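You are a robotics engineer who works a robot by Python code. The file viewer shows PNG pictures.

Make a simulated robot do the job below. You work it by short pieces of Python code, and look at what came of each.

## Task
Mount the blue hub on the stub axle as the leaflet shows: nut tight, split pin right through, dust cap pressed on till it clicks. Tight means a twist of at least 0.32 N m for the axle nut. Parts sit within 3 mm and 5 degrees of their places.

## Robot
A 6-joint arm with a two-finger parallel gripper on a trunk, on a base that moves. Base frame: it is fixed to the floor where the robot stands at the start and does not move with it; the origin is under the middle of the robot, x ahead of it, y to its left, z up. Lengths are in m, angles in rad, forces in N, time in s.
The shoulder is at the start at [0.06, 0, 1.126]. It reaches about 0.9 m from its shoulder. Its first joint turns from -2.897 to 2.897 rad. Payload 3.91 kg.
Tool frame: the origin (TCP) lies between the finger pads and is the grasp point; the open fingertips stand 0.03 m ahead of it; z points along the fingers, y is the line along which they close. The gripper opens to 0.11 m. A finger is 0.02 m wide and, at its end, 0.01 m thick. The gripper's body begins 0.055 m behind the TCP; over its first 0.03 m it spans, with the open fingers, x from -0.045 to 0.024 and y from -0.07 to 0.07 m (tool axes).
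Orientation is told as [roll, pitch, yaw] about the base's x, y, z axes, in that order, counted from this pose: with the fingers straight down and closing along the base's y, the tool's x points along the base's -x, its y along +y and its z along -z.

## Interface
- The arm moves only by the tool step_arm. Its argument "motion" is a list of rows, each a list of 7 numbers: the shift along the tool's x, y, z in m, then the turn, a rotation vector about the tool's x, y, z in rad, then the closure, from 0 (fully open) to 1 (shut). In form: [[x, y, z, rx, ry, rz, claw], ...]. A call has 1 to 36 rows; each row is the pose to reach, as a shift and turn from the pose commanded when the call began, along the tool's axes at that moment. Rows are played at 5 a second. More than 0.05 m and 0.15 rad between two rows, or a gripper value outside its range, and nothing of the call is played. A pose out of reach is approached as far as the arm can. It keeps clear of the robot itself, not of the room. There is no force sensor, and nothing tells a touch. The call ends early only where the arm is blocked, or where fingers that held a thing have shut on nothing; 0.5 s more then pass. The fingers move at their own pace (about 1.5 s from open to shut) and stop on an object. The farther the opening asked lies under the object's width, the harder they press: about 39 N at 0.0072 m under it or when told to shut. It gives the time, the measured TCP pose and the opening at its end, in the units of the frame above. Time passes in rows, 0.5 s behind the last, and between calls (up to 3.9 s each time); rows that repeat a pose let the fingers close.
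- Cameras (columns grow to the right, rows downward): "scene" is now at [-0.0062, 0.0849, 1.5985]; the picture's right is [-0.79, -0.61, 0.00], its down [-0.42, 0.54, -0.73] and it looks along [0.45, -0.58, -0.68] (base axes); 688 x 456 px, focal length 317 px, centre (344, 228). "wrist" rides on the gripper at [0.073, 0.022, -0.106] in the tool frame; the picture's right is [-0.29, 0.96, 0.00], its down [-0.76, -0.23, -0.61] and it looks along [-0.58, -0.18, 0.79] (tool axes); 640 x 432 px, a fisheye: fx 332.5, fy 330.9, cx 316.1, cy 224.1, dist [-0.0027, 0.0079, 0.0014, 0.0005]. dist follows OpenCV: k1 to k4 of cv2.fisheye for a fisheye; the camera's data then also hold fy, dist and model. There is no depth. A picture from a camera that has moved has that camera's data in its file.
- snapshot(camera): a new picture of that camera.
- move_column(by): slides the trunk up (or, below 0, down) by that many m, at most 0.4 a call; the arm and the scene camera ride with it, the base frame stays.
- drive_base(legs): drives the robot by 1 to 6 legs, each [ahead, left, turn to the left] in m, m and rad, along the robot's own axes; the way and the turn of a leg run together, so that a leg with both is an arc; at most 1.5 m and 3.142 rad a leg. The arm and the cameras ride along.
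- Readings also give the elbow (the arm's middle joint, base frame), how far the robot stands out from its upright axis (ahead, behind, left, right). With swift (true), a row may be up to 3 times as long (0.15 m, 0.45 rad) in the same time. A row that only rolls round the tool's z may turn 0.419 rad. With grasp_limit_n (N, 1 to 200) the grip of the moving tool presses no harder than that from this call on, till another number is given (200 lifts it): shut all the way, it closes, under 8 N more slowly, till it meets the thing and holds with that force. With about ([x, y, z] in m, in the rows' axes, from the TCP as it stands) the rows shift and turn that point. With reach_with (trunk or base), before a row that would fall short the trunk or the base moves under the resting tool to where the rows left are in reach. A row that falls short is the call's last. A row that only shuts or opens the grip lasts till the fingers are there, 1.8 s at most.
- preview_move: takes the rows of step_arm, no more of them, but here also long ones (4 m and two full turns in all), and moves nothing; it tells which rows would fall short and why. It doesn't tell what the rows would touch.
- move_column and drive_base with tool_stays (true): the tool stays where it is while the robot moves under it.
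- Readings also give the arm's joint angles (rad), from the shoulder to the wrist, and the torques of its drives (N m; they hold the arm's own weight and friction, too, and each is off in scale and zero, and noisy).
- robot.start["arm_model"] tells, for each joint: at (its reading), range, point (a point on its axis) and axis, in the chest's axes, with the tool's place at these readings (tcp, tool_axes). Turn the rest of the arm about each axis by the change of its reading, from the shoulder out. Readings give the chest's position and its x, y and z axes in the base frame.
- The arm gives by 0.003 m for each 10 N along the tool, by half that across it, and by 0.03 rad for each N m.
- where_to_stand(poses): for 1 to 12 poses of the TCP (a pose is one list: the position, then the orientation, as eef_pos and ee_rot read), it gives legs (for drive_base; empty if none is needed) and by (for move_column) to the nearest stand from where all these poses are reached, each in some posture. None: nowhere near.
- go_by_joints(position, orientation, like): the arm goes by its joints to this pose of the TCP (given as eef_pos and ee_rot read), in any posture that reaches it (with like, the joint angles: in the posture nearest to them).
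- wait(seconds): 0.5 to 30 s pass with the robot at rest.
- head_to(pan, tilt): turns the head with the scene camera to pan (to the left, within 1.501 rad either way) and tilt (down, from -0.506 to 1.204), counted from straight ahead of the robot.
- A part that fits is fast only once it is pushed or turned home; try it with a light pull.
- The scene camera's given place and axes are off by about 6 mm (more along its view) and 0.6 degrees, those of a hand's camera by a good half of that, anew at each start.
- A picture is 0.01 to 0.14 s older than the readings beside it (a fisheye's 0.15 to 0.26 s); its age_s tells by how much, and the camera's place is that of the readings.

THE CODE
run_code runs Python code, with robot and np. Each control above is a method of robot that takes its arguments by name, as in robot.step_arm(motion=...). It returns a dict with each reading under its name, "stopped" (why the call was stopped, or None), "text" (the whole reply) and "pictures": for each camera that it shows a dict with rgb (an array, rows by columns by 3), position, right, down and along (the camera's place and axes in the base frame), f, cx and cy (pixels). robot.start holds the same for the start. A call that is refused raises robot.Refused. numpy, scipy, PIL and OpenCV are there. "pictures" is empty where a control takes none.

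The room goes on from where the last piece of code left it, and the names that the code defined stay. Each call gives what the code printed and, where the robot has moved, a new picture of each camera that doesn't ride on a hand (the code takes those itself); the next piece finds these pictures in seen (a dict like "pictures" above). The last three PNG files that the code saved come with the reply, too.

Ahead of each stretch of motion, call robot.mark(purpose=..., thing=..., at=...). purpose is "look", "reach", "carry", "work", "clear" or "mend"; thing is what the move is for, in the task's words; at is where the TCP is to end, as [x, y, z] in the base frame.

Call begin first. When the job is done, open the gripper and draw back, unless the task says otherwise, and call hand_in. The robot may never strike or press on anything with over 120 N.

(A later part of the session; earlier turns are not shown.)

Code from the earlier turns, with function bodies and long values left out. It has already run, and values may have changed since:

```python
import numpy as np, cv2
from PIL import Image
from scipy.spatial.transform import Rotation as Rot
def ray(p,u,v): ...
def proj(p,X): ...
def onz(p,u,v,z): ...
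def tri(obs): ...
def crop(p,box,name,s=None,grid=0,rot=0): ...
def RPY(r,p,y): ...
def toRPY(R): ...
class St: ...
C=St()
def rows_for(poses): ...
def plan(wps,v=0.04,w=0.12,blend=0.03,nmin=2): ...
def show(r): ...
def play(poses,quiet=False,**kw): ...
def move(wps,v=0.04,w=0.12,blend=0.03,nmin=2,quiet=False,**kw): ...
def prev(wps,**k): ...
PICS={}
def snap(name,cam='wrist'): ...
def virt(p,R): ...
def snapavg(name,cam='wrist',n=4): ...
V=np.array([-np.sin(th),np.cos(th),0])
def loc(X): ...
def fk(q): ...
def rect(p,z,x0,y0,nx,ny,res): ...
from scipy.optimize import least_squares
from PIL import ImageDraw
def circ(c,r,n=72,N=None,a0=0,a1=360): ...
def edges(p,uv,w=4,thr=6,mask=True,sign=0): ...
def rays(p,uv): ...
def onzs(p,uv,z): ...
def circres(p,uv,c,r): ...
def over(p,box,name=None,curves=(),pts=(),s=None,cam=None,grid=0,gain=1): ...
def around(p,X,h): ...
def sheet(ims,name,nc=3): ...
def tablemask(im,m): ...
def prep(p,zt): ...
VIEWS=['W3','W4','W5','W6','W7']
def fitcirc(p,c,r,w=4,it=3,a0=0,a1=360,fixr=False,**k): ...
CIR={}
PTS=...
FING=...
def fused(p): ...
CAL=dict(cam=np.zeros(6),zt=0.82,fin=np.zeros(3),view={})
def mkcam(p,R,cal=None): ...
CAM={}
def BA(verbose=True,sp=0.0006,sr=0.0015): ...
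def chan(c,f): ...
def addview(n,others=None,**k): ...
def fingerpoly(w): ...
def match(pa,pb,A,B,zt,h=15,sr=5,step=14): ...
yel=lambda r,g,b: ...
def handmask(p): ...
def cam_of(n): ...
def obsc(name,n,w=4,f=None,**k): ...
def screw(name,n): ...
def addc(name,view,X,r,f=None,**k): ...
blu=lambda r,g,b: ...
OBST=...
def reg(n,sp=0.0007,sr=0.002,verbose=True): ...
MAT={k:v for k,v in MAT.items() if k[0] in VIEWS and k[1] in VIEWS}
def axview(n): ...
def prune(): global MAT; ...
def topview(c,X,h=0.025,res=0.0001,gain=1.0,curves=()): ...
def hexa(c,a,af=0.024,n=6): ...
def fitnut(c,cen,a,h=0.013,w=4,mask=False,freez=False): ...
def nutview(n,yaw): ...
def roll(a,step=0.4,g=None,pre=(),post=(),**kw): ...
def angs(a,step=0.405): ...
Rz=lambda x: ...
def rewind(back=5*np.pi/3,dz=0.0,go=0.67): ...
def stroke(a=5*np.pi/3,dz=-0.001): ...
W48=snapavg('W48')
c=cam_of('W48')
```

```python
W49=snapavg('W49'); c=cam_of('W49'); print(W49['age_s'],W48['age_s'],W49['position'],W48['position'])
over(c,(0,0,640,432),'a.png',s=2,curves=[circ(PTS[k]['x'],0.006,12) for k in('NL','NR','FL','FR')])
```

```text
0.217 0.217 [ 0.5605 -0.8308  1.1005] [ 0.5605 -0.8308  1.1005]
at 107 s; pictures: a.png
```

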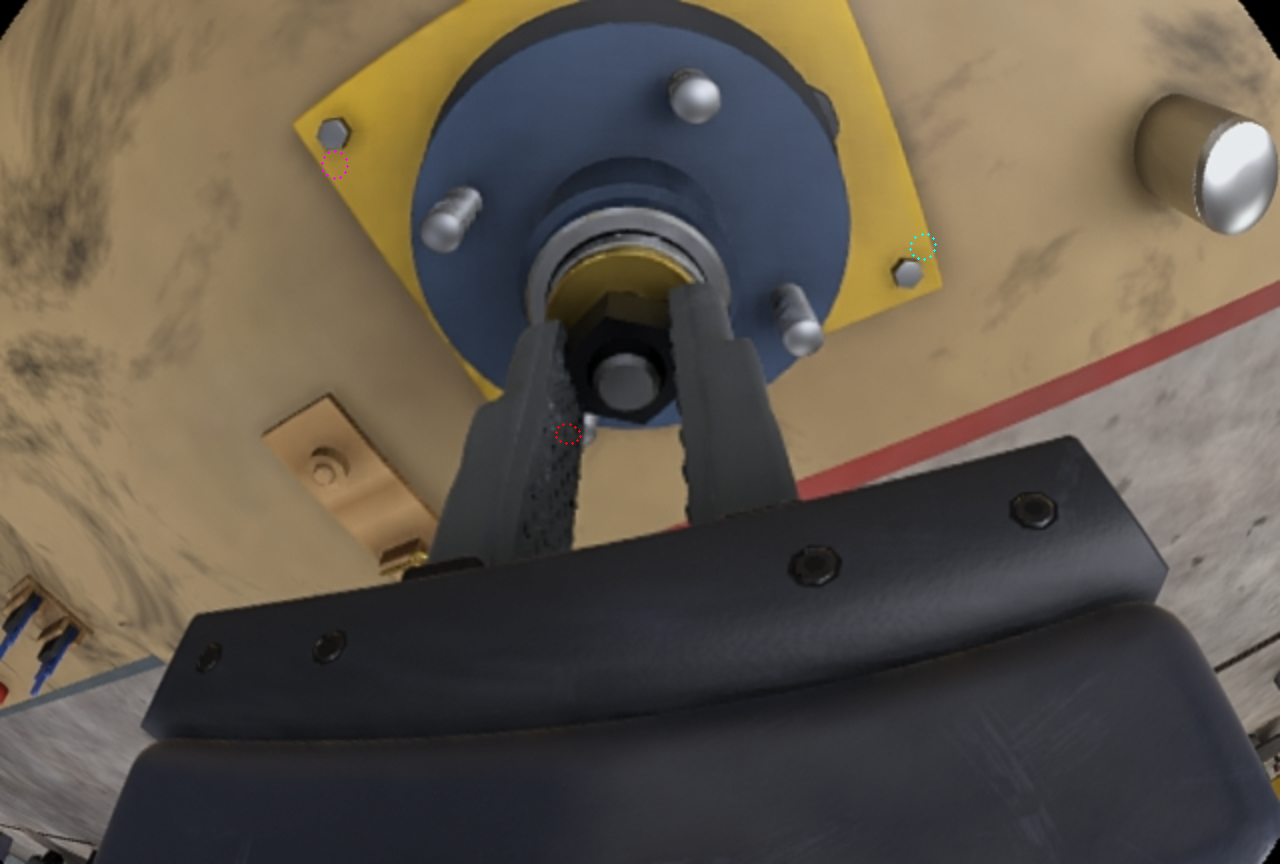

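```python
for i in range(3):
    r=rewind(); snapavg('N%da'%i)
    r=stroke(dz=-0.0005); snapavg('N%db'%i)
    if r['stopped'] or abs(r['joint torques'][6])>0.2 or r['opening']>0.0237: break
sheet([over(PICS[n],(250,110,380,230),s=4,gain=1.5,grid=10) for n in('N0a','N1a','N2a','N0b','N1b','N2b') if n in PICS],'b.png',3)
```

```text
t 114.8 pos [0.5096, -0.7745, 0.995] rot [0.002, -0.001, 2.603] open 0.0232 stopped None
   cmd [ 0.5092 -0.7739  0.9945] [-0.001   0.0017  2.6032] err mm [ 0.4 -0.6  0.5]
   q [0.56, 0.724, 0.0, 1.464, 0.0, 0.953, 2.875] tau [-0.78, -18.84, -0.22, -5.85, 0.26, 0.36, 0.0] chest [0.1222, -0.4182, 1.1258]
t 122.5 pos [0.5077, -0.7746, 0.9935] rot [-0.002, 0.002, 2.598] open 0.0235 stopped None
   cmd [ 0.5092 -0.7739  0.994 ] [-0.001   0.0017  2.6032] err mm [-1.5 -0.7 -0.5]
   q [0.562, 0.724, 0.0, 1.466, 0.003, 0.949, 2.876] tau [-1.24, -20.65, -0.23, -7.33, 0.51, -0.32, 0.07] chest [0.122, -0.4183, 1.1258]
t 130.4 pos [0.5083, -0.7767, 0.993] rot [-0.001, -0.004, 2.601] open 0.023 stopped None
   cmd [ 0.5092 -0.7739  0.9935] [-0.001   0.0017  2.6032] err mm [-0.9 -2.8 -0.5]
   q [0.56, 0.728, 0.0, 1.463, 0.0, 0.955, 2.878] tau [-0.47, -20.76, -0.22, -8.57, 0.52, -1.03, 0.07] chest [0.1219, -0.418, 1.1258]
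at 130 s; pictures: scene, b.png
```

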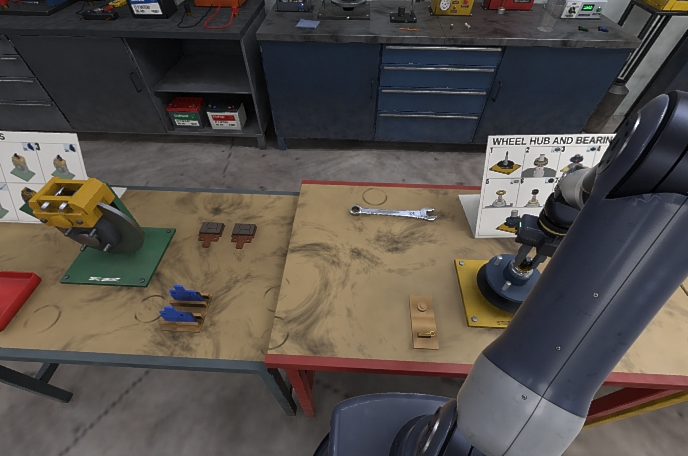

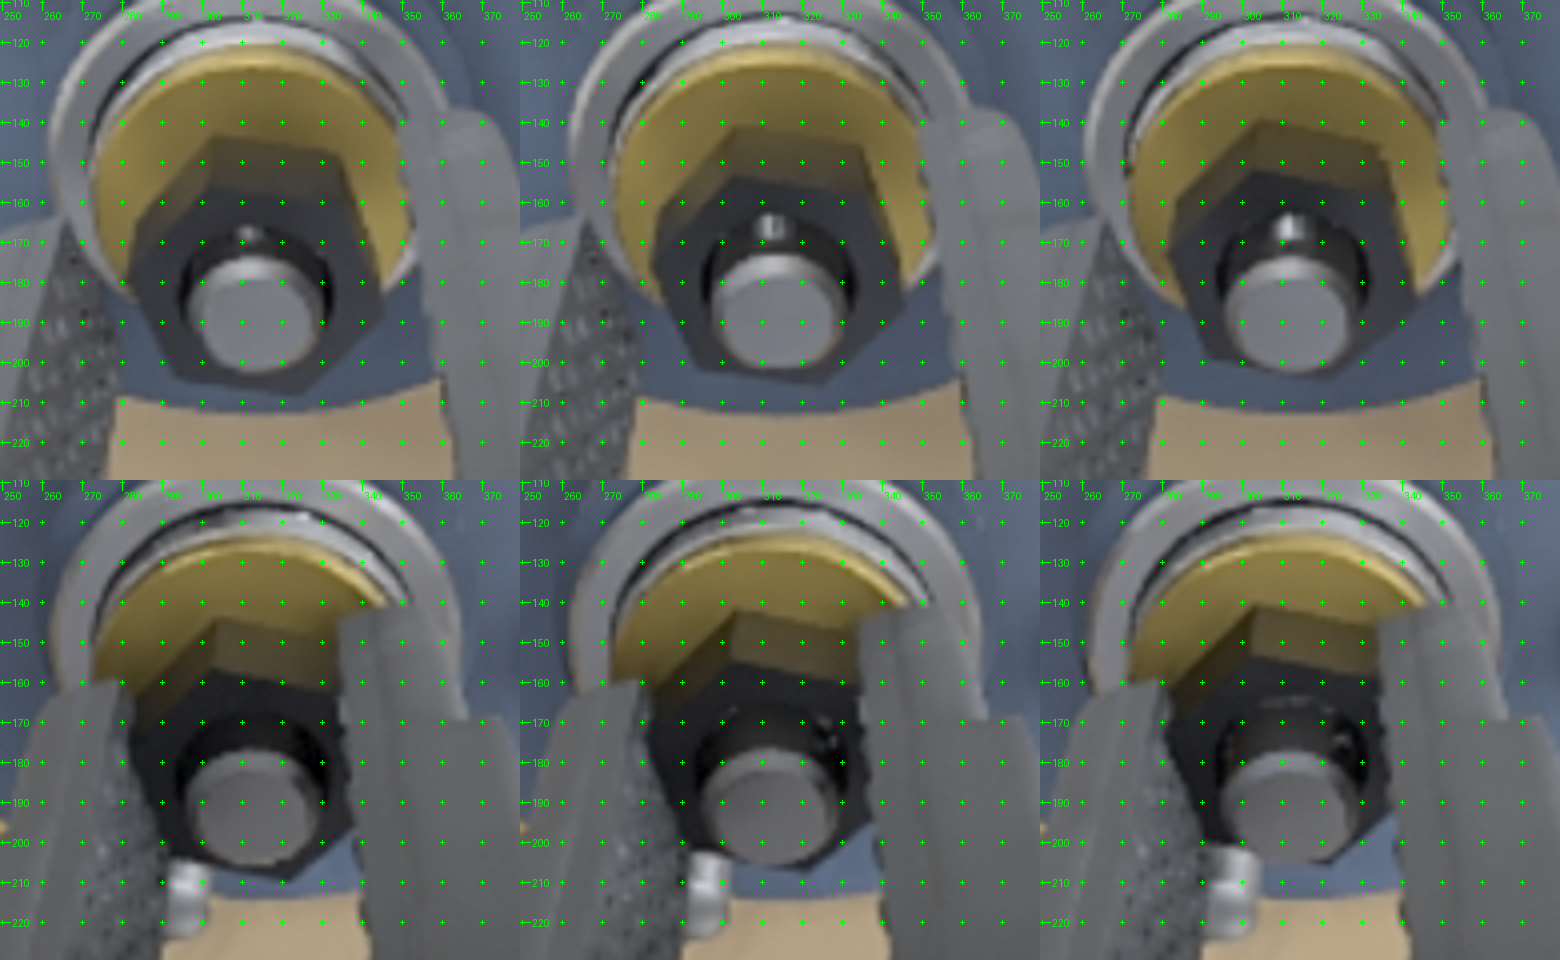

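```python
def settle():
    r=robot.wait(seconds=0.5); C.last=r; return r
r=rewind(); r=settle(); show(r)
c=axview('W50')
t=fitcirc(c,[0.5085,-0.7757,0.984],0.0056,mask=False,w=2.5,sign=-1,thr=3); print('tip',t[:2])
yaw=toRPY(c['tR'])[2]
for z in (0.965,0.967,0.969):
    x=fitnut(c,np.r_[t[0][:2],z],yaw); print(z,x)
print(fitcirc(chan(c,yel),[*t[0][:2],0.9583],0.0187,sign=-1,mask=False,a0=190,a1=350)[:2])
x=fitnut(c,np.r_[t[0][:2],0.967],yaw)
over(c,(260,110,370,220),'a.png',gain=1.6,grid=10,curves=[hexa(x[:3]+[0,0,0.0065],x[3]),circ(t[0],t[1]),circ([*t[0][:2],0.9583],0.0187)])
```

```text
t 134.6 pos [0.5086, -0.7758, 0.994] rot [-0.003, -0.003, 1.558] open 0.0361 stopped None
   cmd [ 0.5092 -0.7739  0.9935] [-0.002 -0.     1.556] err mm [-0.6 -1.9  0.5]
   q [0.564, 0.726, 0.0, 1.463, 0.007, 0.953, -2.37] tau [0.16, -18.1, -0.22, -6.31, -0.03, -0.04, 0.07] chest [0.1221, -0.418, 1.1258]
W50 tcp [ 0.5087 -0.7755  0.9937] rpy [-0.0024 -0.0049  1.5575] d [-0.4  0.   0.   0.6  1.  -0.3] sd [0.5 0.5 0.6 1.7 1.4 1.4] n 112 rms 0.29
tip (array([ 0.508 , -0.7747,  0.984 ]), np.float64(0.005616921024486618))
0.965 [ 0.5083 -0.774   0.965   1.5615]
0.967 [ 0.5079 -0.7748  0.967   1.5412]
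0.969 [ 0.5076 -0.7757  0.969   1.5139]
(array([ 0.5083, -0.7771,  0.9583]), np.float64(0.018233753710667506))
at 135 s; pictures: scene, a.png
```

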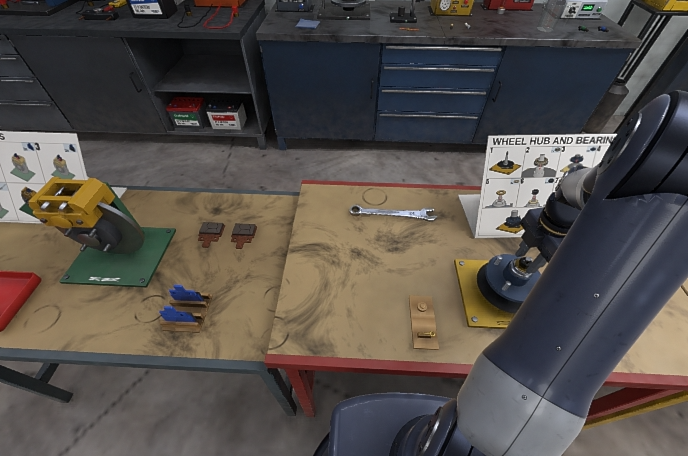

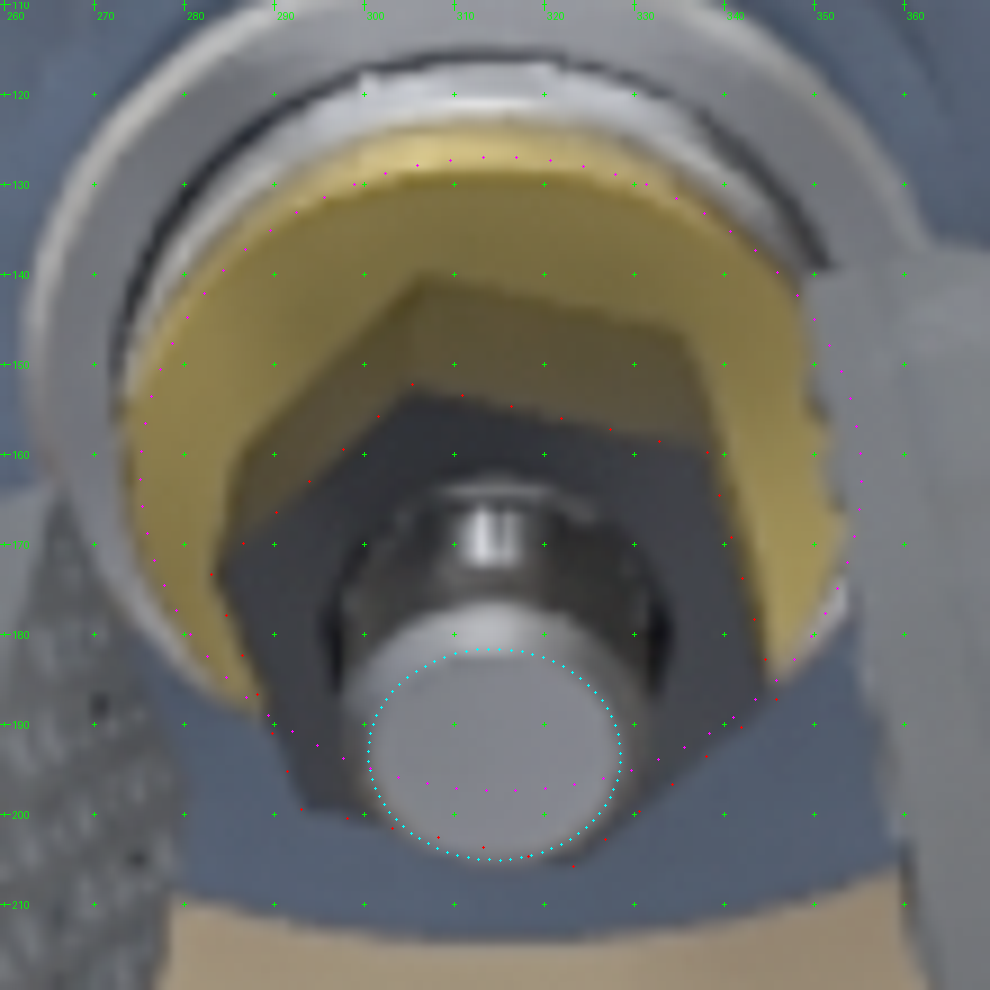

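```python
p,R=C.p.copy(),C.R.copy(); q=p+[-0.0003,0.0003,-0.0012]
ps=[(q,R,0.70),(q,R,1.0)]+[(q,R@Rz(x),1.0) for x in angs(2.8)]
r=play(ps); tot=2.8
while not r['stopped'] and abs(r['joint torques'][6])<0.17 and r['opening']<0.0238 and tot<5.2:
    r=roll(0.4,step=0.25,quiet=True); tot+=0.4; print(round(tot,2),r['joint angles'][6],r['joint torques'],r['opening'],r['eef_pos'])
W51=snapavg('W51'); over(W51,(250,110,380,230),'a.png',s=7,gain=1.6,grid=10);
```

```text
t 137.2 pos [0.507, -0.7747, 0.9928] rot [-0.003, -0.001, -1.25] open 0.0231 stopped None
   cmd [ 0.5089 -0.7736  0.9923] [ 0.0019 -0.0006 -1.244 ] err mm [-1.9 -1.1  0.5]
   q [0.56, 0.726, 0.0, 1.468, -0.003, 0.948, 0.447] tau [-0.22, -18.8, -0.18, -7.74, 0.11, -0.42, 0.08] chest [0.122, -0.4179, 1.1258]
3.2 0.845 [-0.11, -18.86, -0.24, -7.75, 0.17, -0.48, 0.05] 0.0231 [0.5073, -0.7747, 0.9927]
3.6 1.243 [-0.28, -20.68, -0.15, -8.26, 0.16, -0.45, 0.05] 0.0231 [0.5075, -0.7748, 0.9926]
4.0 1.639 [1.86, -19.1, -0.15, -5.24, -0.42, 0.48, -0.05] 0.0231 [0.5095, -0.7746, 0.9925]
4.4 2.033 [2.03, -19.62, -0.36, -6.04, -0.2, 0.7, 0.31] 0.0231 [0.5096, -0.7748, 0.9924]
at 141 s; pictures: scene, a.png
```

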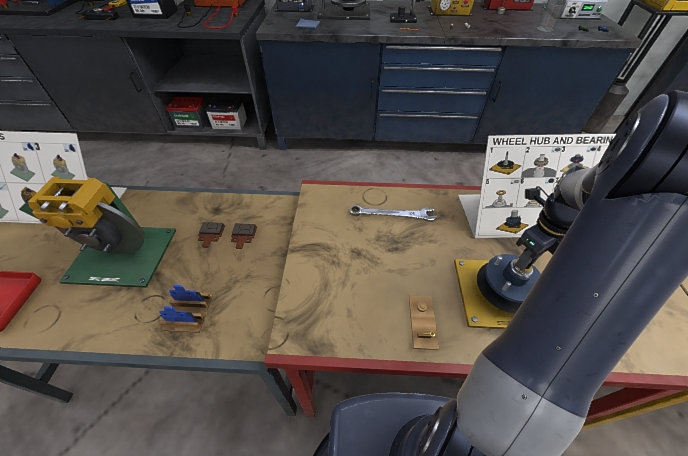

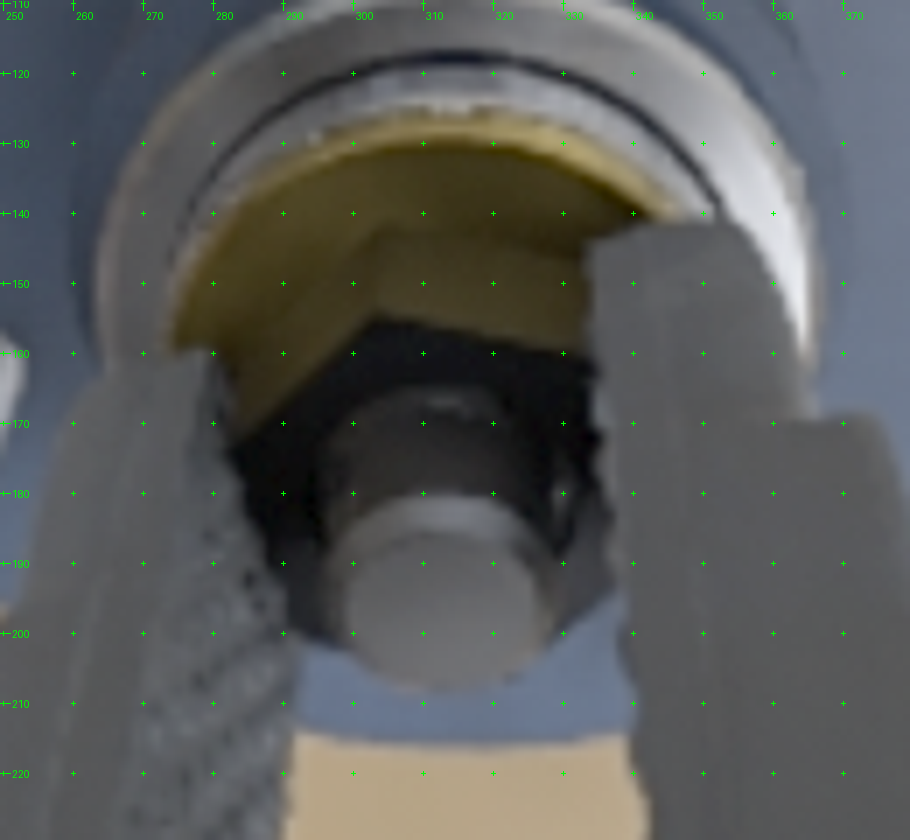

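```python
while not r['stopped'] and abs(r['joint torques'][6])<0.62 and r['opening']<0.0245 and tot<5.1:
    r=roll(0.12,step=0.25,quiet=True); tot+=0.12; print(round(tot,2),r['joint angles'][6],r['joint torques'],r['opening'],r['eef_pos'],r['ee_rot'][2]-toRPY(C.R)[2])
r=settle(); show(r)
W52=snapavg('W52'); over(W52,(250,110,380,230),'a.png',s=7,gain=1.6,grid=10);
```

```text
4.52 2.143 [1.1, -19.09, -0.17, -6.43, 0.02, 0.14, 0.47] 0.0231 [0.5095, -0.7749, 0.9924] 0.01501189627530053
4.64 2.26 [1.27, -18.83, -0.25, -6.51, 0.21, 0.05, 0.64] 0.0231 [0.5095, -0.775, 0.9923] 0.01601212911037564
t 143.4 pos [0.5095, -0.775, 0.9923] rot [0.0, 0.0, -3.068] open 0.0231 stopped None
   cmd [ 0.5089 -0.7736  0.9923] [ 0.0001  0.002  -3.084 ] err mm [ 0.6 -1.4 -0. ]
   q [0.562, 0.73, 0.0, 1.463, 0.002, 0.951, 2.262] tau [1.34, -18.85, -0.28, -6.37, 0.17, 0.06, 0.6] chest [0.1223, -0.418, 1.1258]
at 143 s; pictures: scene, a.png
```

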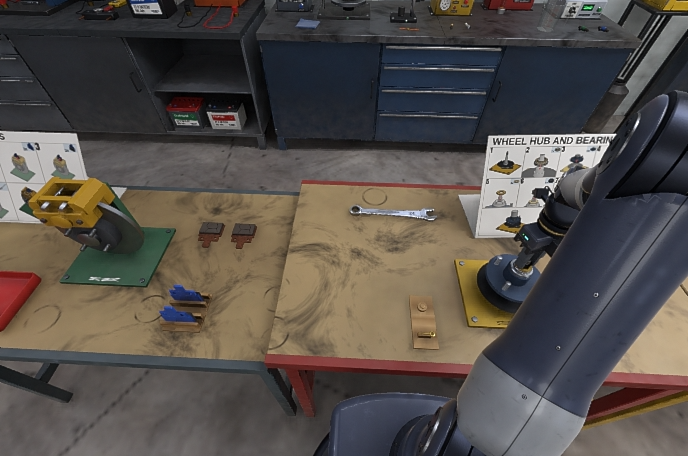

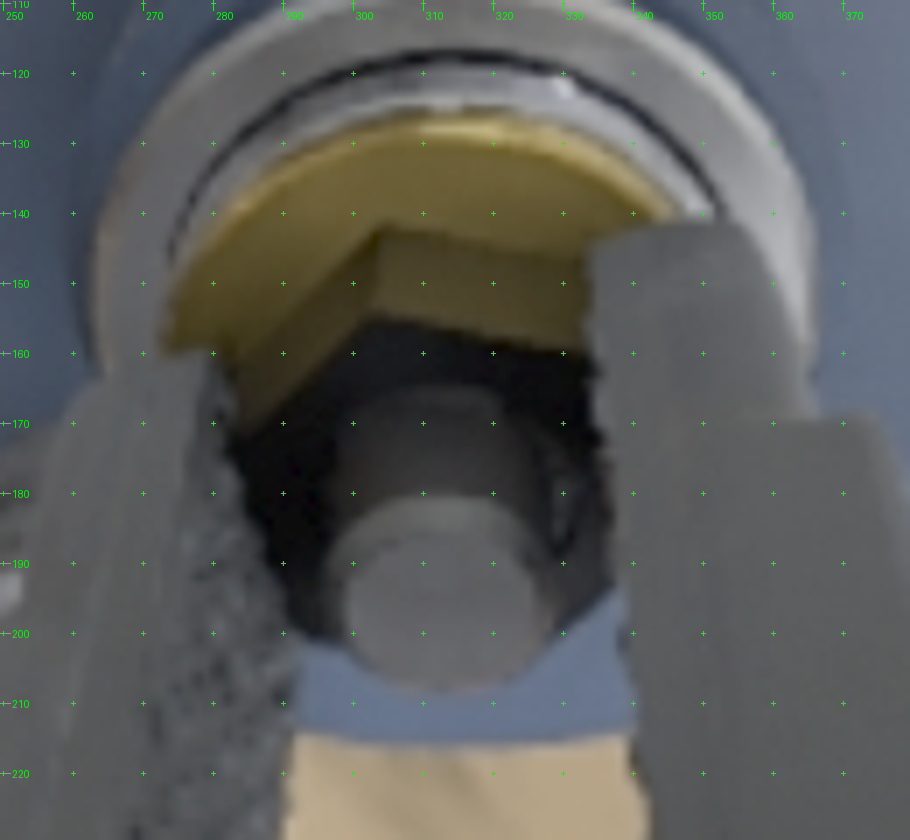

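```python
eye=PTS['eye']['x'].copy(); print(eye)
c6=cam_of('W6'); tp=onz(c6,225.5,61,eye[2]); print(tp,np.linalg.norm(tp-eye),np.arctan2(*(tp-eye)[[1,0]]))
robot.mark(purpose='clear',thing='axle nut',at=list(map(float,C.p+[0,0,0.04])))
p0,R0_=C.p.copy(),C.R.copy(); C.g=0.66
pm=np.array([0.502,-0.735,1.034]); Rm=RPY(0,0,-1.9)
print(proj(mkcam(pm,Rm),[[0.5085,-0.7755,0.984],[0.51,-0.769,0.977]]))
print([h[:,0].tolist() for h in fingerpoly(0.037)])
for pm,yw in [((0.502,-0.745,1.034),-1.9),((0.512,-0.75,1.034),-1.85),((0.515,-0.745,1.03),-1.82)]:
    print(proj(mkcam(pm,RPY(0,0,yw)),[[0.5085,-0.7755,0.984],[0.51,-0.769,0.977]]))
def unwrap(n,tipc,az0,r=0.0065,gain=1.5):
    c=cam_of(n); aa,zz=np.meshgrid(az0+np.arange(-160,160)*0.00005/r,0.002-np.arange(360)*0.00005)
    P=np.array(tipc)+np.c_[r*np.cos(aa).ravel(),r*np.sin(aa).ravel(),zz.ravel()]
    uv=proj(c,P).reshape(*aa.shape,2).astype(np.float32); im=cv2.remap(c['rgb'],uv[...,0],uv[...,1],cv2.INTER_CUBIC)
    im=Image.fromarray((255*(im/255.)**(1/gain)).astype(np.uint8)); d=ImageDraw.Draw(im); d.text((0,0),n,fill=(255,0,0))
    for k in range(0,16,2):
        d.text((0,35+20*k),str(k),fill=(0,255,0))
        for x in range(40,320,40): d.ellipse([x-1,39+20*k,x+1,41+20*k],fill=(255,0,0) if x==160 else (0,255,0))
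    return im
azv=-0.247+np.pi/2
def tipin(n,w=2.5): return fitcirc(cam_of(n),[0.5086,-0.7755,0.984],0.0056,mask=False,w=w,thr=3)[0]
def nearray(n,uv,X=np.array([0.5086,-0.7755,0.984])):
    o,d=ray(cam_of(n),*uv); return o+d*((X-o)@d)
ims=[unwrap('W29',CIR['tip']['x'][:3],azv),unwrap('W6',nearray('W6',(13.3,319.8)),azv),unwrap('W5',nearray('W5',(119.8,215.3)),azv),unwrap('W35',tipin('W35'),azv),unwrap('W34',tipin('W34'),azv),unwrap('W50',[0.508,-0.7747,0.984],azv+np.pi),unwrap('W4',nearray('W4',(422.6,89.8)),azv+np.pi),unwrap('W12',tipin('W12',5),azv)]
sheet(ims,'a.png',4)
```

```text
[ 0.4329 -0.5442  0.843 ]
[ 0.4415 -0.511   0.843 ] 0.03420587231676595 1.318229856749873
[[365.81   198.8604]
 [360.747  182.8628]]
[[[288, 198], [268, 360], [181, 365], [133, 320], [198, 206], [239, 161], [269, 152]], [[501, 251], [491, 317], [379, 343], [361, 284], [340, 132], [374, 124], [417, 149]]]
[[356.3882 186.1943]
 [351.243  169.9904]]
[[333.6667 189.6196]
 [329.4121 173.2568]]
[[332.3002 203.0989]
 [328.4313 186.4212]]
at 143 s; pictures: a.png
```

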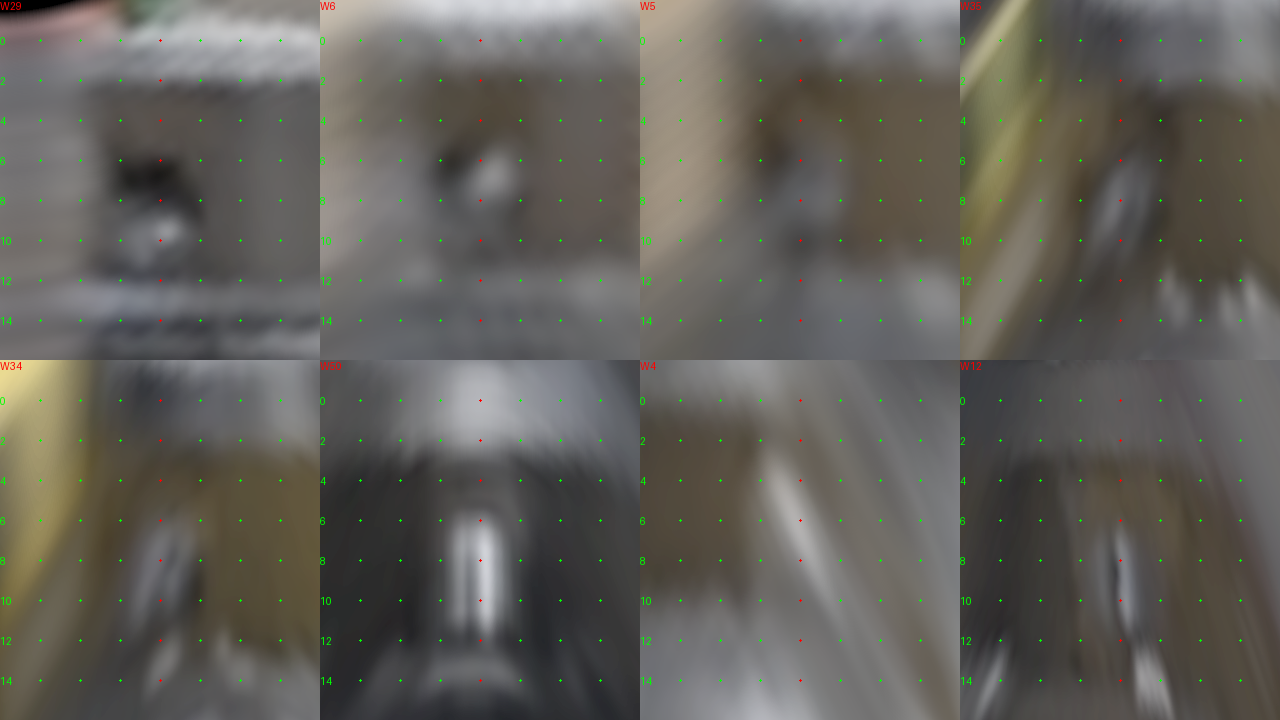

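```python
yp=-0.250-np.pi/2
Rp=RPY(0,0.25,yp); etool=np.array([0.003,0,0.0258])
pg=eye-Rp@etool+[0.0005,0.0012,0]
wps=[(p0+[0,0,0.05],RPY(0,0.02,-2.95),0.68),(np.r_[pg[0]+0.02,pg[1]-0.06,1.02],RPY(0,0.2,-2.15),0.72),(pg+[0,0,0.035],Rp,0.75)]
ps=[(p0,R0_,0.66)]+plan(wps,blend=0.022)
print(robot.preview_move(motion=rows_for(ps+[(pg,Rp,0.75)]))['text'])
robot.mark(purpose='reach',thing='split pin',at=list(map(float,pg)))
r=play(ps); r=settle(); show(r)
W53=snapavg('W53'); c=cam_of('W53')
over(c,(0,0,640,432),'a.png',s=2,curves=[circ(eye,0.0068,24),circ(PTS['NL']['x'],0.006,12)]);
over(c,around(c,eye+0.015*V,60),'b.png',s=8,grid=10);
```

```text
every row is in reach
t 147.6 pos [0.4308, -0.5515, 0.9017] rot [-0.004, 0.252, -1.821] open 0.0293 stopped None
   cmd [ 0.4311 -0.552   0.9023] [ 0.      0.25   -1.8208] err mm [-0.3  0.5 -0.6]
   q [0.374, 0.686, 0.0, 2.107, 0.503, 0.501, 0.742] tau [0.06, -13.1, -0.26, -1.74, 0.16, 0.13, 0.03] chest [0.122, -0.4176, 1.1258]
t 148.1 pos [0.4307, -0.5512, 0.9017] rot [-0.004, 0.252, -1.821] open 0.0293 stopped None
   cmd [ 0.4311 -0.552   0.9023] [ 0.      0.25   -1.8208] err mm [-0.4  0.8 -0.6]
   q [0.372, 0.686, 0.0, 2.107, 0.503, 0.501, 0.742] tau [0.24, -13.65, -0.14, -2.09, 0.1, 0.22, 0.0] chest [0.122, -0.4176, 1.1258]
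at 148 s; pictures: scene, a.png, b.png
```

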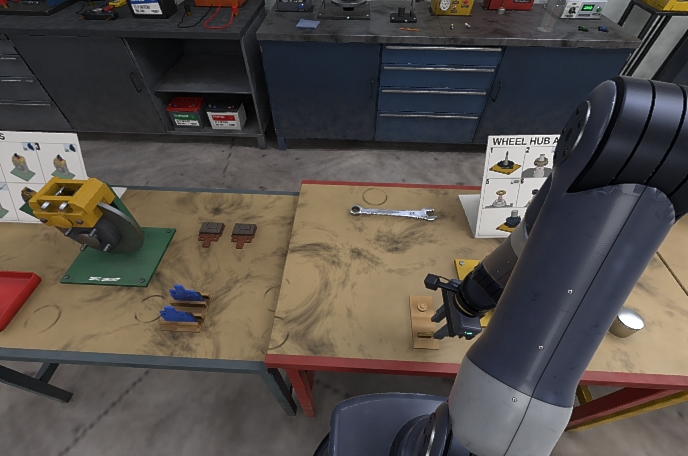

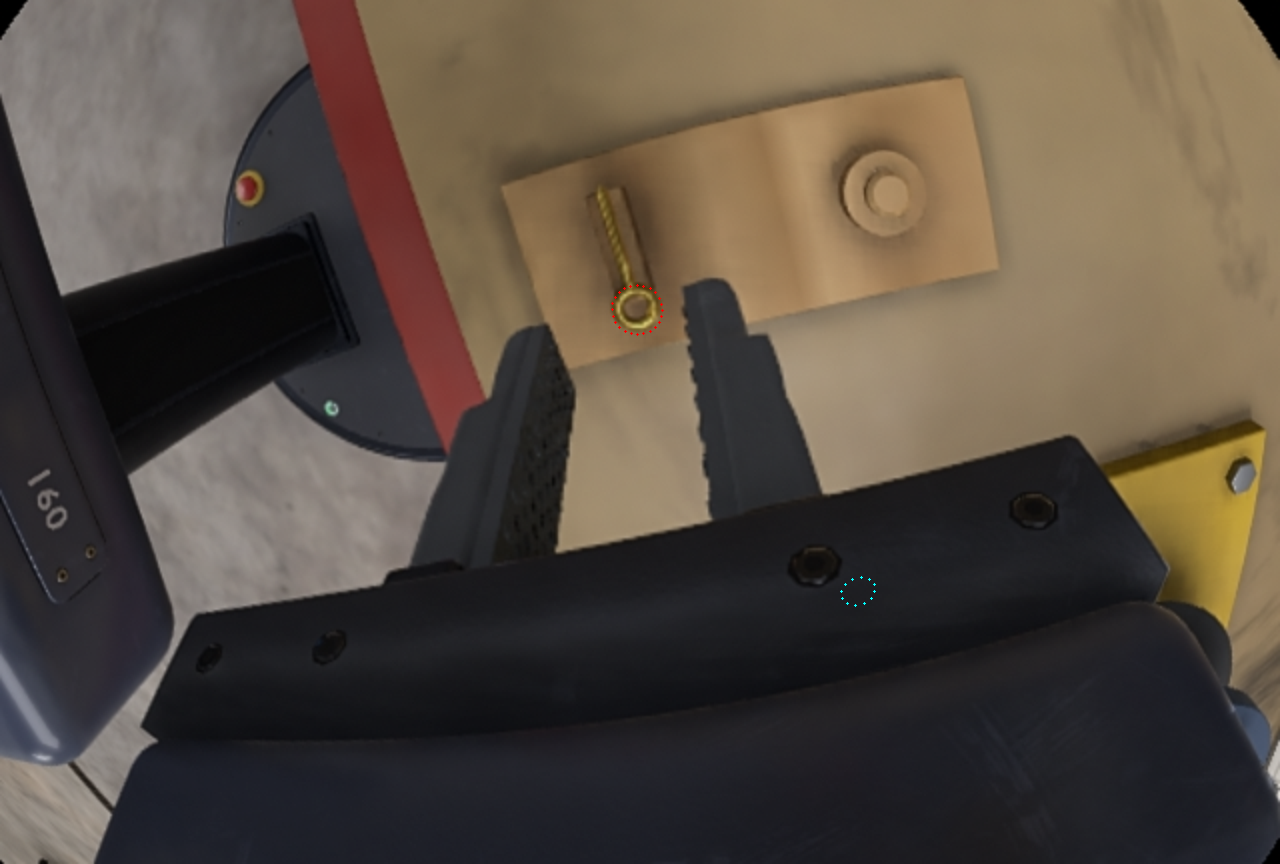

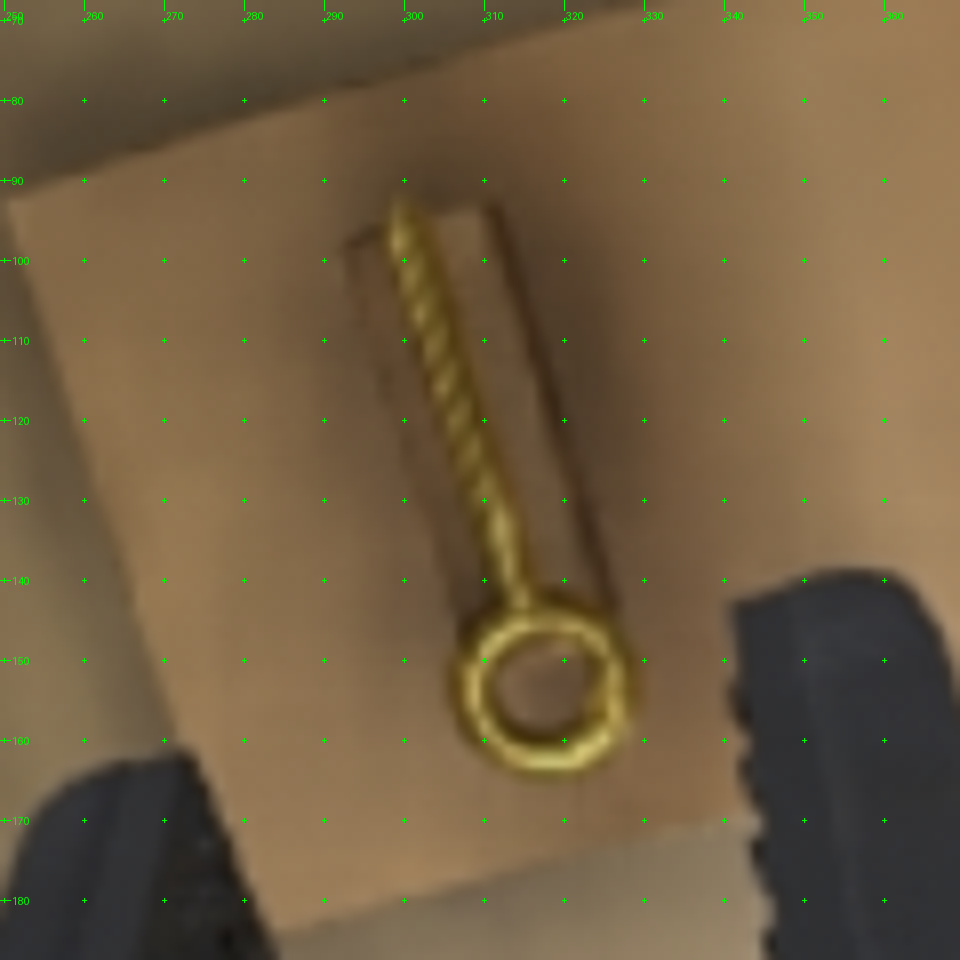

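```python
c53=cam_of('W53')
RK={'rk1':onz(c53,250.5,92.3,0.826),'rk2':onz(c53,481,39,0.826),'rk3':onz(c53,499,134.5,0.826),'rk4':onz(c53,284,184.5,0.826),'peg':onz(c53,446,96.3,0.840),'ptip':onz(c53,299.5,92,0.842),'eye':eye,'FL':PTS['FL']['x']}
ims=[]
for n in ['W53','W29','W6','W7']:
    for k,X in RK.items():
        c=cam_of(n); im=over(c,around(c,X,14),s=7,grid=5); ImageDraw.Draw(im).text((120,180),n+k,fill=(255,0,0)); ims.append(im)
sheet(ims,'a.png',8)
over(W50:=PICS['W50'],(0,0,640,432),'b.png',s=2);
```

```text
at 148 s; pictures: a.png, b.png
```

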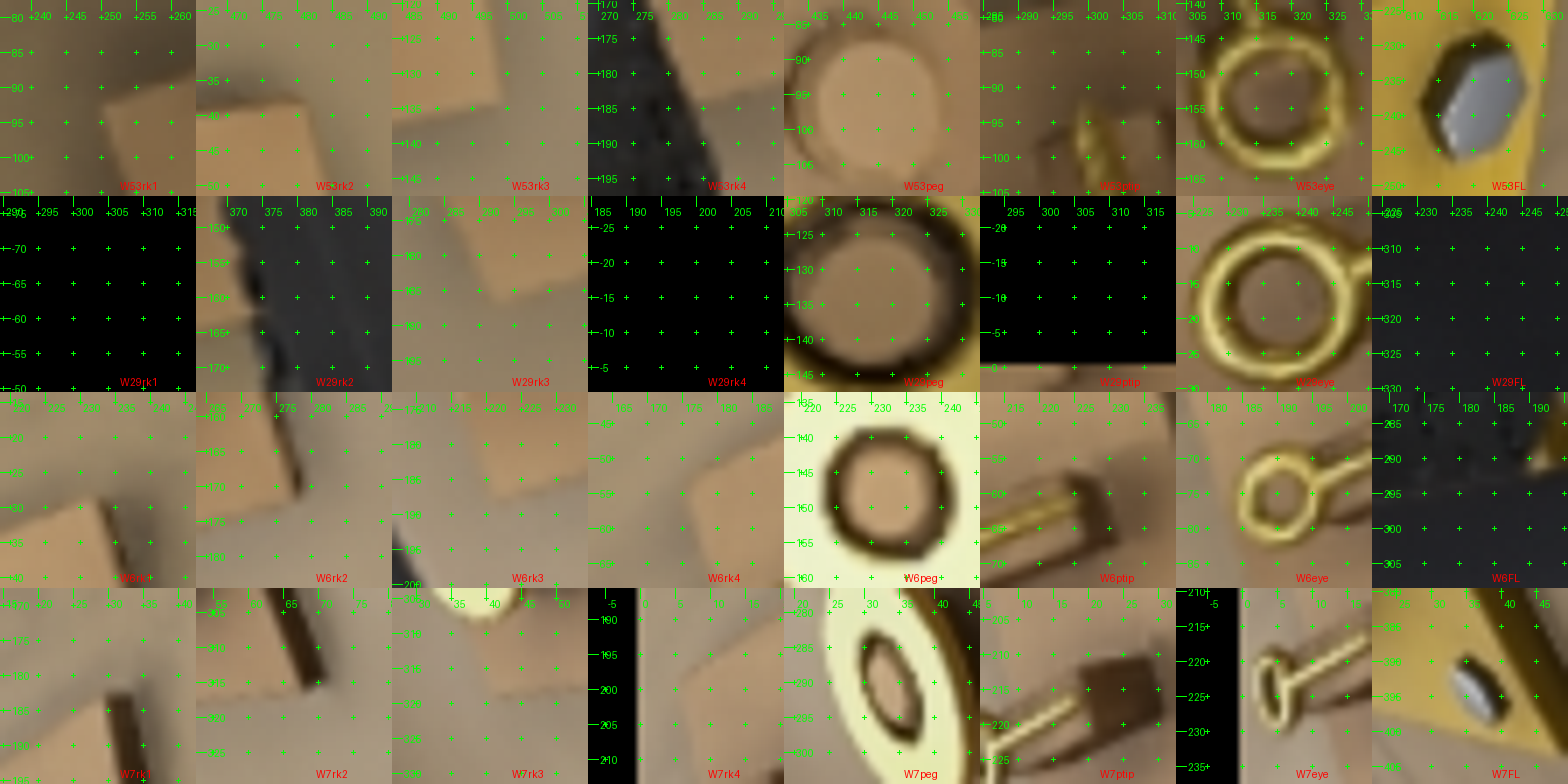

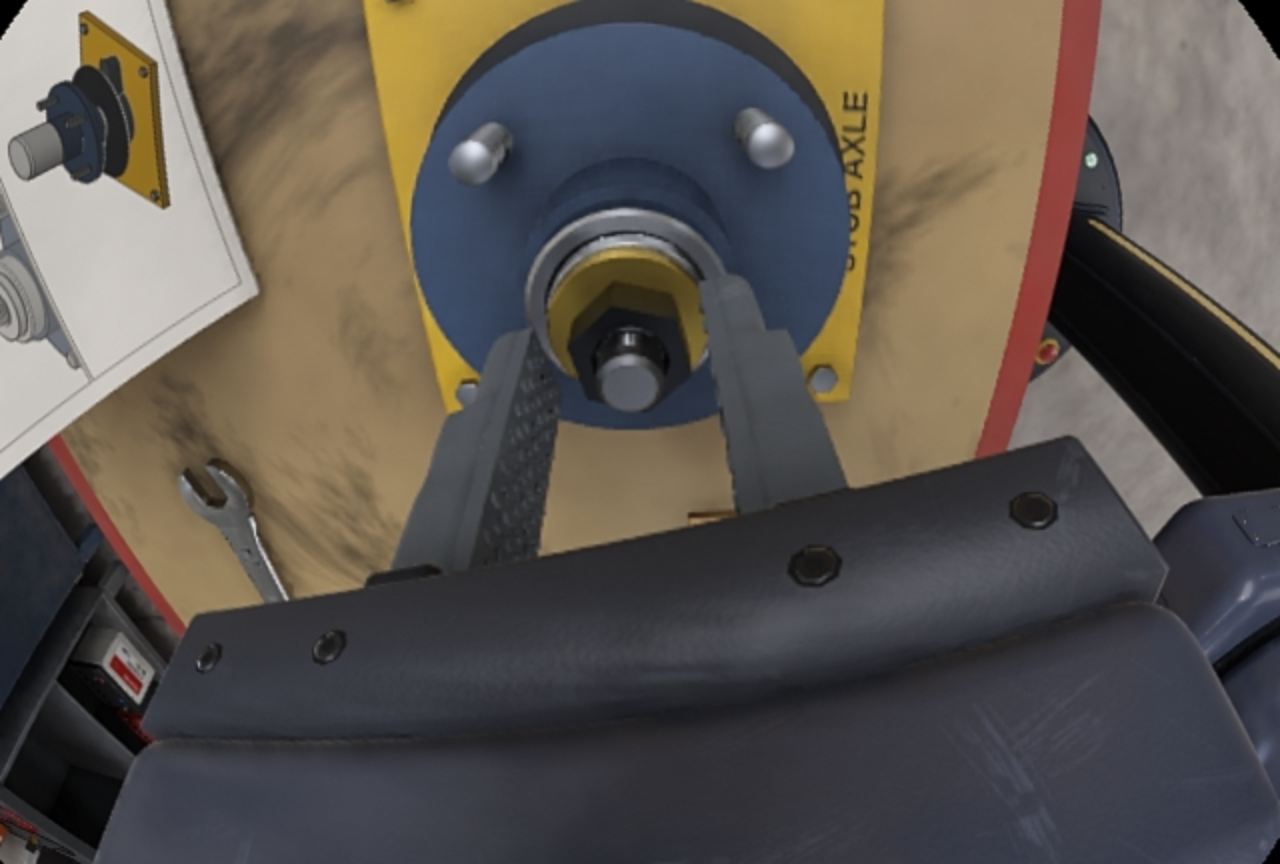

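```python
new={'rk1':{'W53':(250.4,92.4),'W6':(232.7,29.2),'W7':(29.3,183.0)},'rk2':{'W53':(481.2,38.6),'W6':(277.2,171.4),'W7':(67.8,315.9)},'rk3':{'W53':(499.2,134.3),'W29':(292.5,186.7),'W6':(221.3,188.3),'W7':(41,316.8)},'rk4':{'W6':(175.5,53.3),'W7':(5.5,198.7)},'peg':{'W53':(446,96.7),'W29':(317.4,134.3),'W6':(232.3,148.1),'W7':(33.2,290.6)},'eye':{'W53':(317.6,153.2),'W29':(237.3,17.4),'W6':(190.2,75.3),'W7':(5.0,224)},'ptip':{'W53':(299.4,91.8),'W6':(226,60.5),'W7':(18.8,216.3)}}
for k,o in new.items(): PTS[k]=dict(x=RK[k].copy(),obs=o)
PTS['FL']['obs']['W53']=(621.3,238.7); PTS['NL']['obs']['W50']=(411.6,190.2)
OBST=[o for o in OBST if not(0.55<o[0][0]<0.6)]
addview('W53'); addview('W50'); obsc('tip','W50',mask=False,w=2.5,sign=-1,thr=3)
SETTLED={'W50','W53'}
import types
def BA(verbose=True):
    base={n:fused(PICS[n])[:2] for n in VIEWS}
    sig={n:(np.r_[[0.0004]*3,[0.0012]*3] if n in SETTLED else np.r_[[0.0015]*3,0.002,0.002,0.004]) for n in VIEWS}
    x0=np.r_[CAL['cam'],CAL['zt'],CAL['fin'],np.concatenate([CAL['view'].get(n,np.zeros(6)) for n in VIEWS]),np.concatenate([v['x'] for v in PTS.values()]),np.concatenate([v['x'] for v in CIR.values()])]
    def unpack(x):
        i=10; vs={}
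        for n in VIEWS: vs[n]=x[i:i+6]; i+=6
        ps={}
        for k in PTS: ps[k]=x[i:i+3]; i+=3
        cs={}
        for k in CIR: cs[k]=x[i:i+4]; i+=4
        cams={n:mkcam(base[n][0]+vs[n][:3],Rot.from_rotvec(vs[n][3:]).as_matrix()@base[n][1],x[:6]) for n in VIEWS}
        return vs,ps,cs,cams
    def res(x,parts=False):
        vs,ps,cs,cams=unpack(x); o={}
        o['prior']=np.r_[x[:3]/0.004,x[3:6]/0.007,x[7:10]/np.array([0.0005,0.0005,0.001])]
        o['views']=np.concatenate([v/sig[n] for n,v in vs.items()])
        c0=mkcam(np.zeros(3),np.eye(3),x[:6]); fx,fy,fz=0.01+x[7],x[8],0.03+x[9]
        o['fing']=np.concatenate([(proj(c0,[[fx,-w/2-fy,fz],[-fx,-w/2-fy,fz],[fx,w/2+fy,fz],[-fx,w/2+fy,fz]])-np.array(uv)).ravel() for w,uv in FING])/0.5
        for k,v in PTS.items(): o['p'+k]=np.concatenate([proj(cams[n],ps[k])-uv for n,uv in v['obs'].items()])/0.4
        for k,v in CIR.items(): o['c'+k]=np.concatenate([circres(cams[n],uv,cs[k][:3],cs[k][3]) for n,uv in v['obs'].items()])/(2.0 if k in('washer','outer','brass') else 1.0)
        for (a,b_),m in MAT.items():
            Xa,Xb=onzs(cams[a],m[:,:2],x[6]),onzs(cams[b_],m[:,2:],x[6]); Xm=(Xa+Xb)/2
            o['m'+a+b_]=np.r_[(np.atleast_2d(proj(cams[a],Xm))-m[:,:2]).ravel(),(np.atleast_2d(proj(cams[b_],Xm))-m[:,2:]).ravel()]/0.5
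        return o if parts else np.concatenate(list(o.values()))
    so=least_squares(res,x0,x_scale=1e-3,loss='soft_l1',f_scale=2,max_nfev=8); x=so.x
    sd=np.sqrt(np.diag(np.linalg.pinv(so.jac.T@so.jac)))
    vs,ps,cs,cams=unpack(x); CAL.update(cam=x[:6],zt=x[6],fin=x[7:10],view=vs); CAM.update(cams)
    for k in PTS: PTS[k]['x']=ps[k]
    for k in CIR: CIR[k]['x']=cs[k]
    print('cam',x[:6],'sd',sd[:6],'zt',x[6].round(4),sd[6].round(4),'fin',x[7:10])
    if verbose:
        print({k:round(float(np.sqrt(np.mean(v**2))),2) for k,v in res(x,True).items() if k[0]!='m'})
        for n in VIEWS: print(n,(vs[n]*1000).round(1),'vs cmd',((cams[n]['tp']-PICS[n]['cp'])*1000).round(1))
        for k in PTS: print(k,ps[k])
        for k in CIR: print(k,cs[k])
prune(); BA()
```

```text
tip W50 d mm [-0.9 -0.1  0. ] r 0.00663 / 0.00558 35
cam [-0.0058  0.0008  0.0033 -0.0045 -0.0044 -0.0063] sd [0.0003 0.0002 0.001  0.0009 0.0008 0.0009] zt 0.8212 0.001 fin [-0.0003  0.0006 -0.0012]
{'prior': 0.93, 'views': 0.59, 'fing': 0.43, 'ptop': 0.68, 'pFL': 0.54, 'pFR': 0.25, 'pNL': 0.31, 'pNR': 0.57, 'peye': 0.57, 'prk1': 0.78, 'prk2': 0.59, 'prk3': 1.51, 'prk4': 0.09, 'ppeg': 0.65, 'pptip': 0.29, 'cwasher': 0.12, 'cbrass': 0.12, 'cshoulder': 0.17, 'cdisc': 0.19, 'ctip': 0.95, 'chubtop': 0.33, 'couter': 0.11}
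W3 [-0.3  1.3  0.9  0.5 -0.   0.5] vs cmd [-1.  -1.1  1.2]
W4 [-1.1  0.2  1.1  0.6  0.5 -0.3] vs cmd [-1.1 -0.6  2.3]
W5 [-0.5  1.   0.4 -1.4 -0.3 -2.2] vs cmd [1.5 1.  1.7]
W6 [ 1.4  1.4 -0.6  1.3  0.7 -1.4] vs cmd [ 0.3 -1.1  0.5]
W7 [ 0.8  0.6  0.6 -3.5 -0.8  6.3] vs cmd [-1.1 -0.1 -0.1]
W8 [ 0.9 -0.7  0.8  1.2  0.  -0.9] vs cmd [-0.1 -1.3  0.7]
W10 [ 0.5 -1.   0.5  0.3 -0.6 -0.2] vs cmd [ 0.2 -0.7 -0.2]
W11 [-0.1 -0.   0.4  2.6  1.4  0.1] vs cmd [-1.  -0.2  1.4]
W12 [-0.3  0.6  1.1 -0.6  0.9  0. ] vs cmd [-0.5  0.1  2.4]
W14 [ 0.2  1.8 -0.3  0.4  1.8  0.1] vs cmd [ 1.1 -0.7  0.4]
W17 [ 0.2 -0.5  0.7  0.1  0.3  0.2] vs cmd [-0.1 -2.3  1.4]
W21 [-0.5  0.5 -0.3 -0.4 -1.1 -0.7] vs cmd [-0.9 -1.3  0.6]
W22 [-0.9  0.1  0.1  0.2  0.1 -1.8] vs cmd [-2.1  0.2  1.3]
W29 [ 0.3 -2.6  1.6 -1.4  0.5 -1.8] vs cmd [ 0.4 -2.8  3.2]
W36 [ 0.8  1.  -0.8  0.8 -0.4 -0.7] vs cmd [-0.  -1.4  0.9]
W53 [-0.  -0.3  0.2 -0.3 -1.  -0. ] vs cmd [-0.2 -0.1 -0.1]
W50 [-0.1 -0.  -0.8  0.9 -1.   0.7] vs cmd [-0.1 -1.6 -0.7]
top [ 0.5086 -0.7752  0.9836]
FL [ 0.6125 -0.7045  0.8369]
FR [ 0.5663 -0.8868  0.8371]
NL [ 0.4502 -0.6635  0.8365]
NR [ 0.4035 -0.8463  0.8362]
eye [ 0.4331 -0.5437  0.8435]
rk1 [ 0.4154 -0.4944  0.8268]
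rk2 [ 0.5494 -0.5289  0.8268]
rk3 [ 0.535  -0.5858  0.8267]
rk4 [ 0.4008 -0.5513  0.8272]
peg [ 0.5092 -0.5487  0.84  ]
ptip [ 0.4417 -0.5102  0.8432]
washer [ 0.509  -0.5488  0.839   0.0187]
brass [ 0.5642 -0.248   0.8377  0.0224]
shoulder [ 0.5083 -0.775   0.8812  0.0211]
disc [ 0.5084 -0.775   0.864   0.0778]
tip [ 0.5084 -0.7757  0.9821  0.0058]
hubtop [ 0.7368 -0.4551  0.8917  0.0252]
outer [ 0.8286 -0.3099  0.8365  0.0198]
at 148 s; pictures: none, as the robot has not moved
```

```python
c=cam_of('W50'); a=fitcirc(c,onz(c,314.4,193.3,0.984),0.0056,mask=False,w=1.75,sign=-1,thr=3); print(a[:2],len(a[2])); CIR['tip']['obs']['W50']=a[2]
PTS['rk3']['obs'].pop('W7'); BA(False); print(CIR['tip']['x'],PTS['top']['x'],PTS['eye']['x'],PTS['ptip']['x'],CAL['view']['W50'],CAL['view']['W53'])
eye=PTS['eye']['x']-[0,0,0.0005]; err=CAM['W53']['tp']-W53['cp']
Rp=RPY(0.002,0.25,yp)
pg=eye-Rp@etool-err
r=move([(pg,Rp,0.79)],v=0.015); r=settle(); show(r)
W54=snapavg('W54'); c=cam_of('W54'); print('eye in tool',c['tR'].T@(eye-c['tp']))
over(c,around(c,eye+0.012*V,65),'a.png',s=7,grid=10,curves=[circ(eye,0.0068,24),[PTS['ptip']['x']]],gain=1.3)
sheet([over(c,around(c,PTS[k]['x'],14),s=9,grid=5,curves=[[PTS[k]['x']]]) for k in('rk1','rk2','rk3','peg')],'b.png',4)
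```

```text
(array([ 0.5081, -0.7754,  0.984 ]), np.float64(0.005559257198590635)) 47
cam [-0.0058  0.0007  0.0033 -0.0043 -0.0036 -0.0058] sd [0.0003 0.0002 0.001  0.0009 0.0008 0.0009] zt 0.8211 0.001 fin [-0.0003  0.0006 -0.0012]
[ 0.5085 -0.775   0.9839  0.0056] [ 0.5084 -0.7752  0.9833] [ 0.433  -0.5438  0.8432] [ 0.4416 -0.5102  0.8429] [ 0.0001 -0.     -0.0002  0.0005  0.0003  0.0007] [-0.0001 -0.0003  0.     -0.     -0.0005  0.0001]
t 149.3 pos [0.431, -0.5543, 0.8676] rot [0.001, 0.253, -1.82] open 0.0222 stopped None
   cmd [ 0.431  -0.5527  0.8672] [ 0.002   0.25   -1.8208] err mm [ 0.  -1.6  0.4]
   q [0.38, 0.806, 0.0, 2.093, 0.63, 0.408, 0.593] tau [0.09, -14.76, -0.19, -1.25, 0.11, 0.17, 0.01] chest [0.1221, -0.4176, 1.1259]
t 149.8 pos [0.4311, -0.5543, 0.8678] rot [0.001, 0.253, -1.82] open 0.0222 stopped None
   cmd [ 0.431  -0.5527  0.8672] [ 0.002   0.25   -1.8208] err mm [ 0.1 -1.6  0.6]
   q [0.38, 0.806, 0.0, 2.093, 0.63, 0.408, 0.593] tau [0.2, -14.92, -0.24, -1.09, 0.06, 0.25, 0.02] chest [0.1221, -0.4176, 1.1258]
eye in tool [ 0.0038 -0.0002  0.0269]
at 150 s; pictures: scene, a.png, b.png
```

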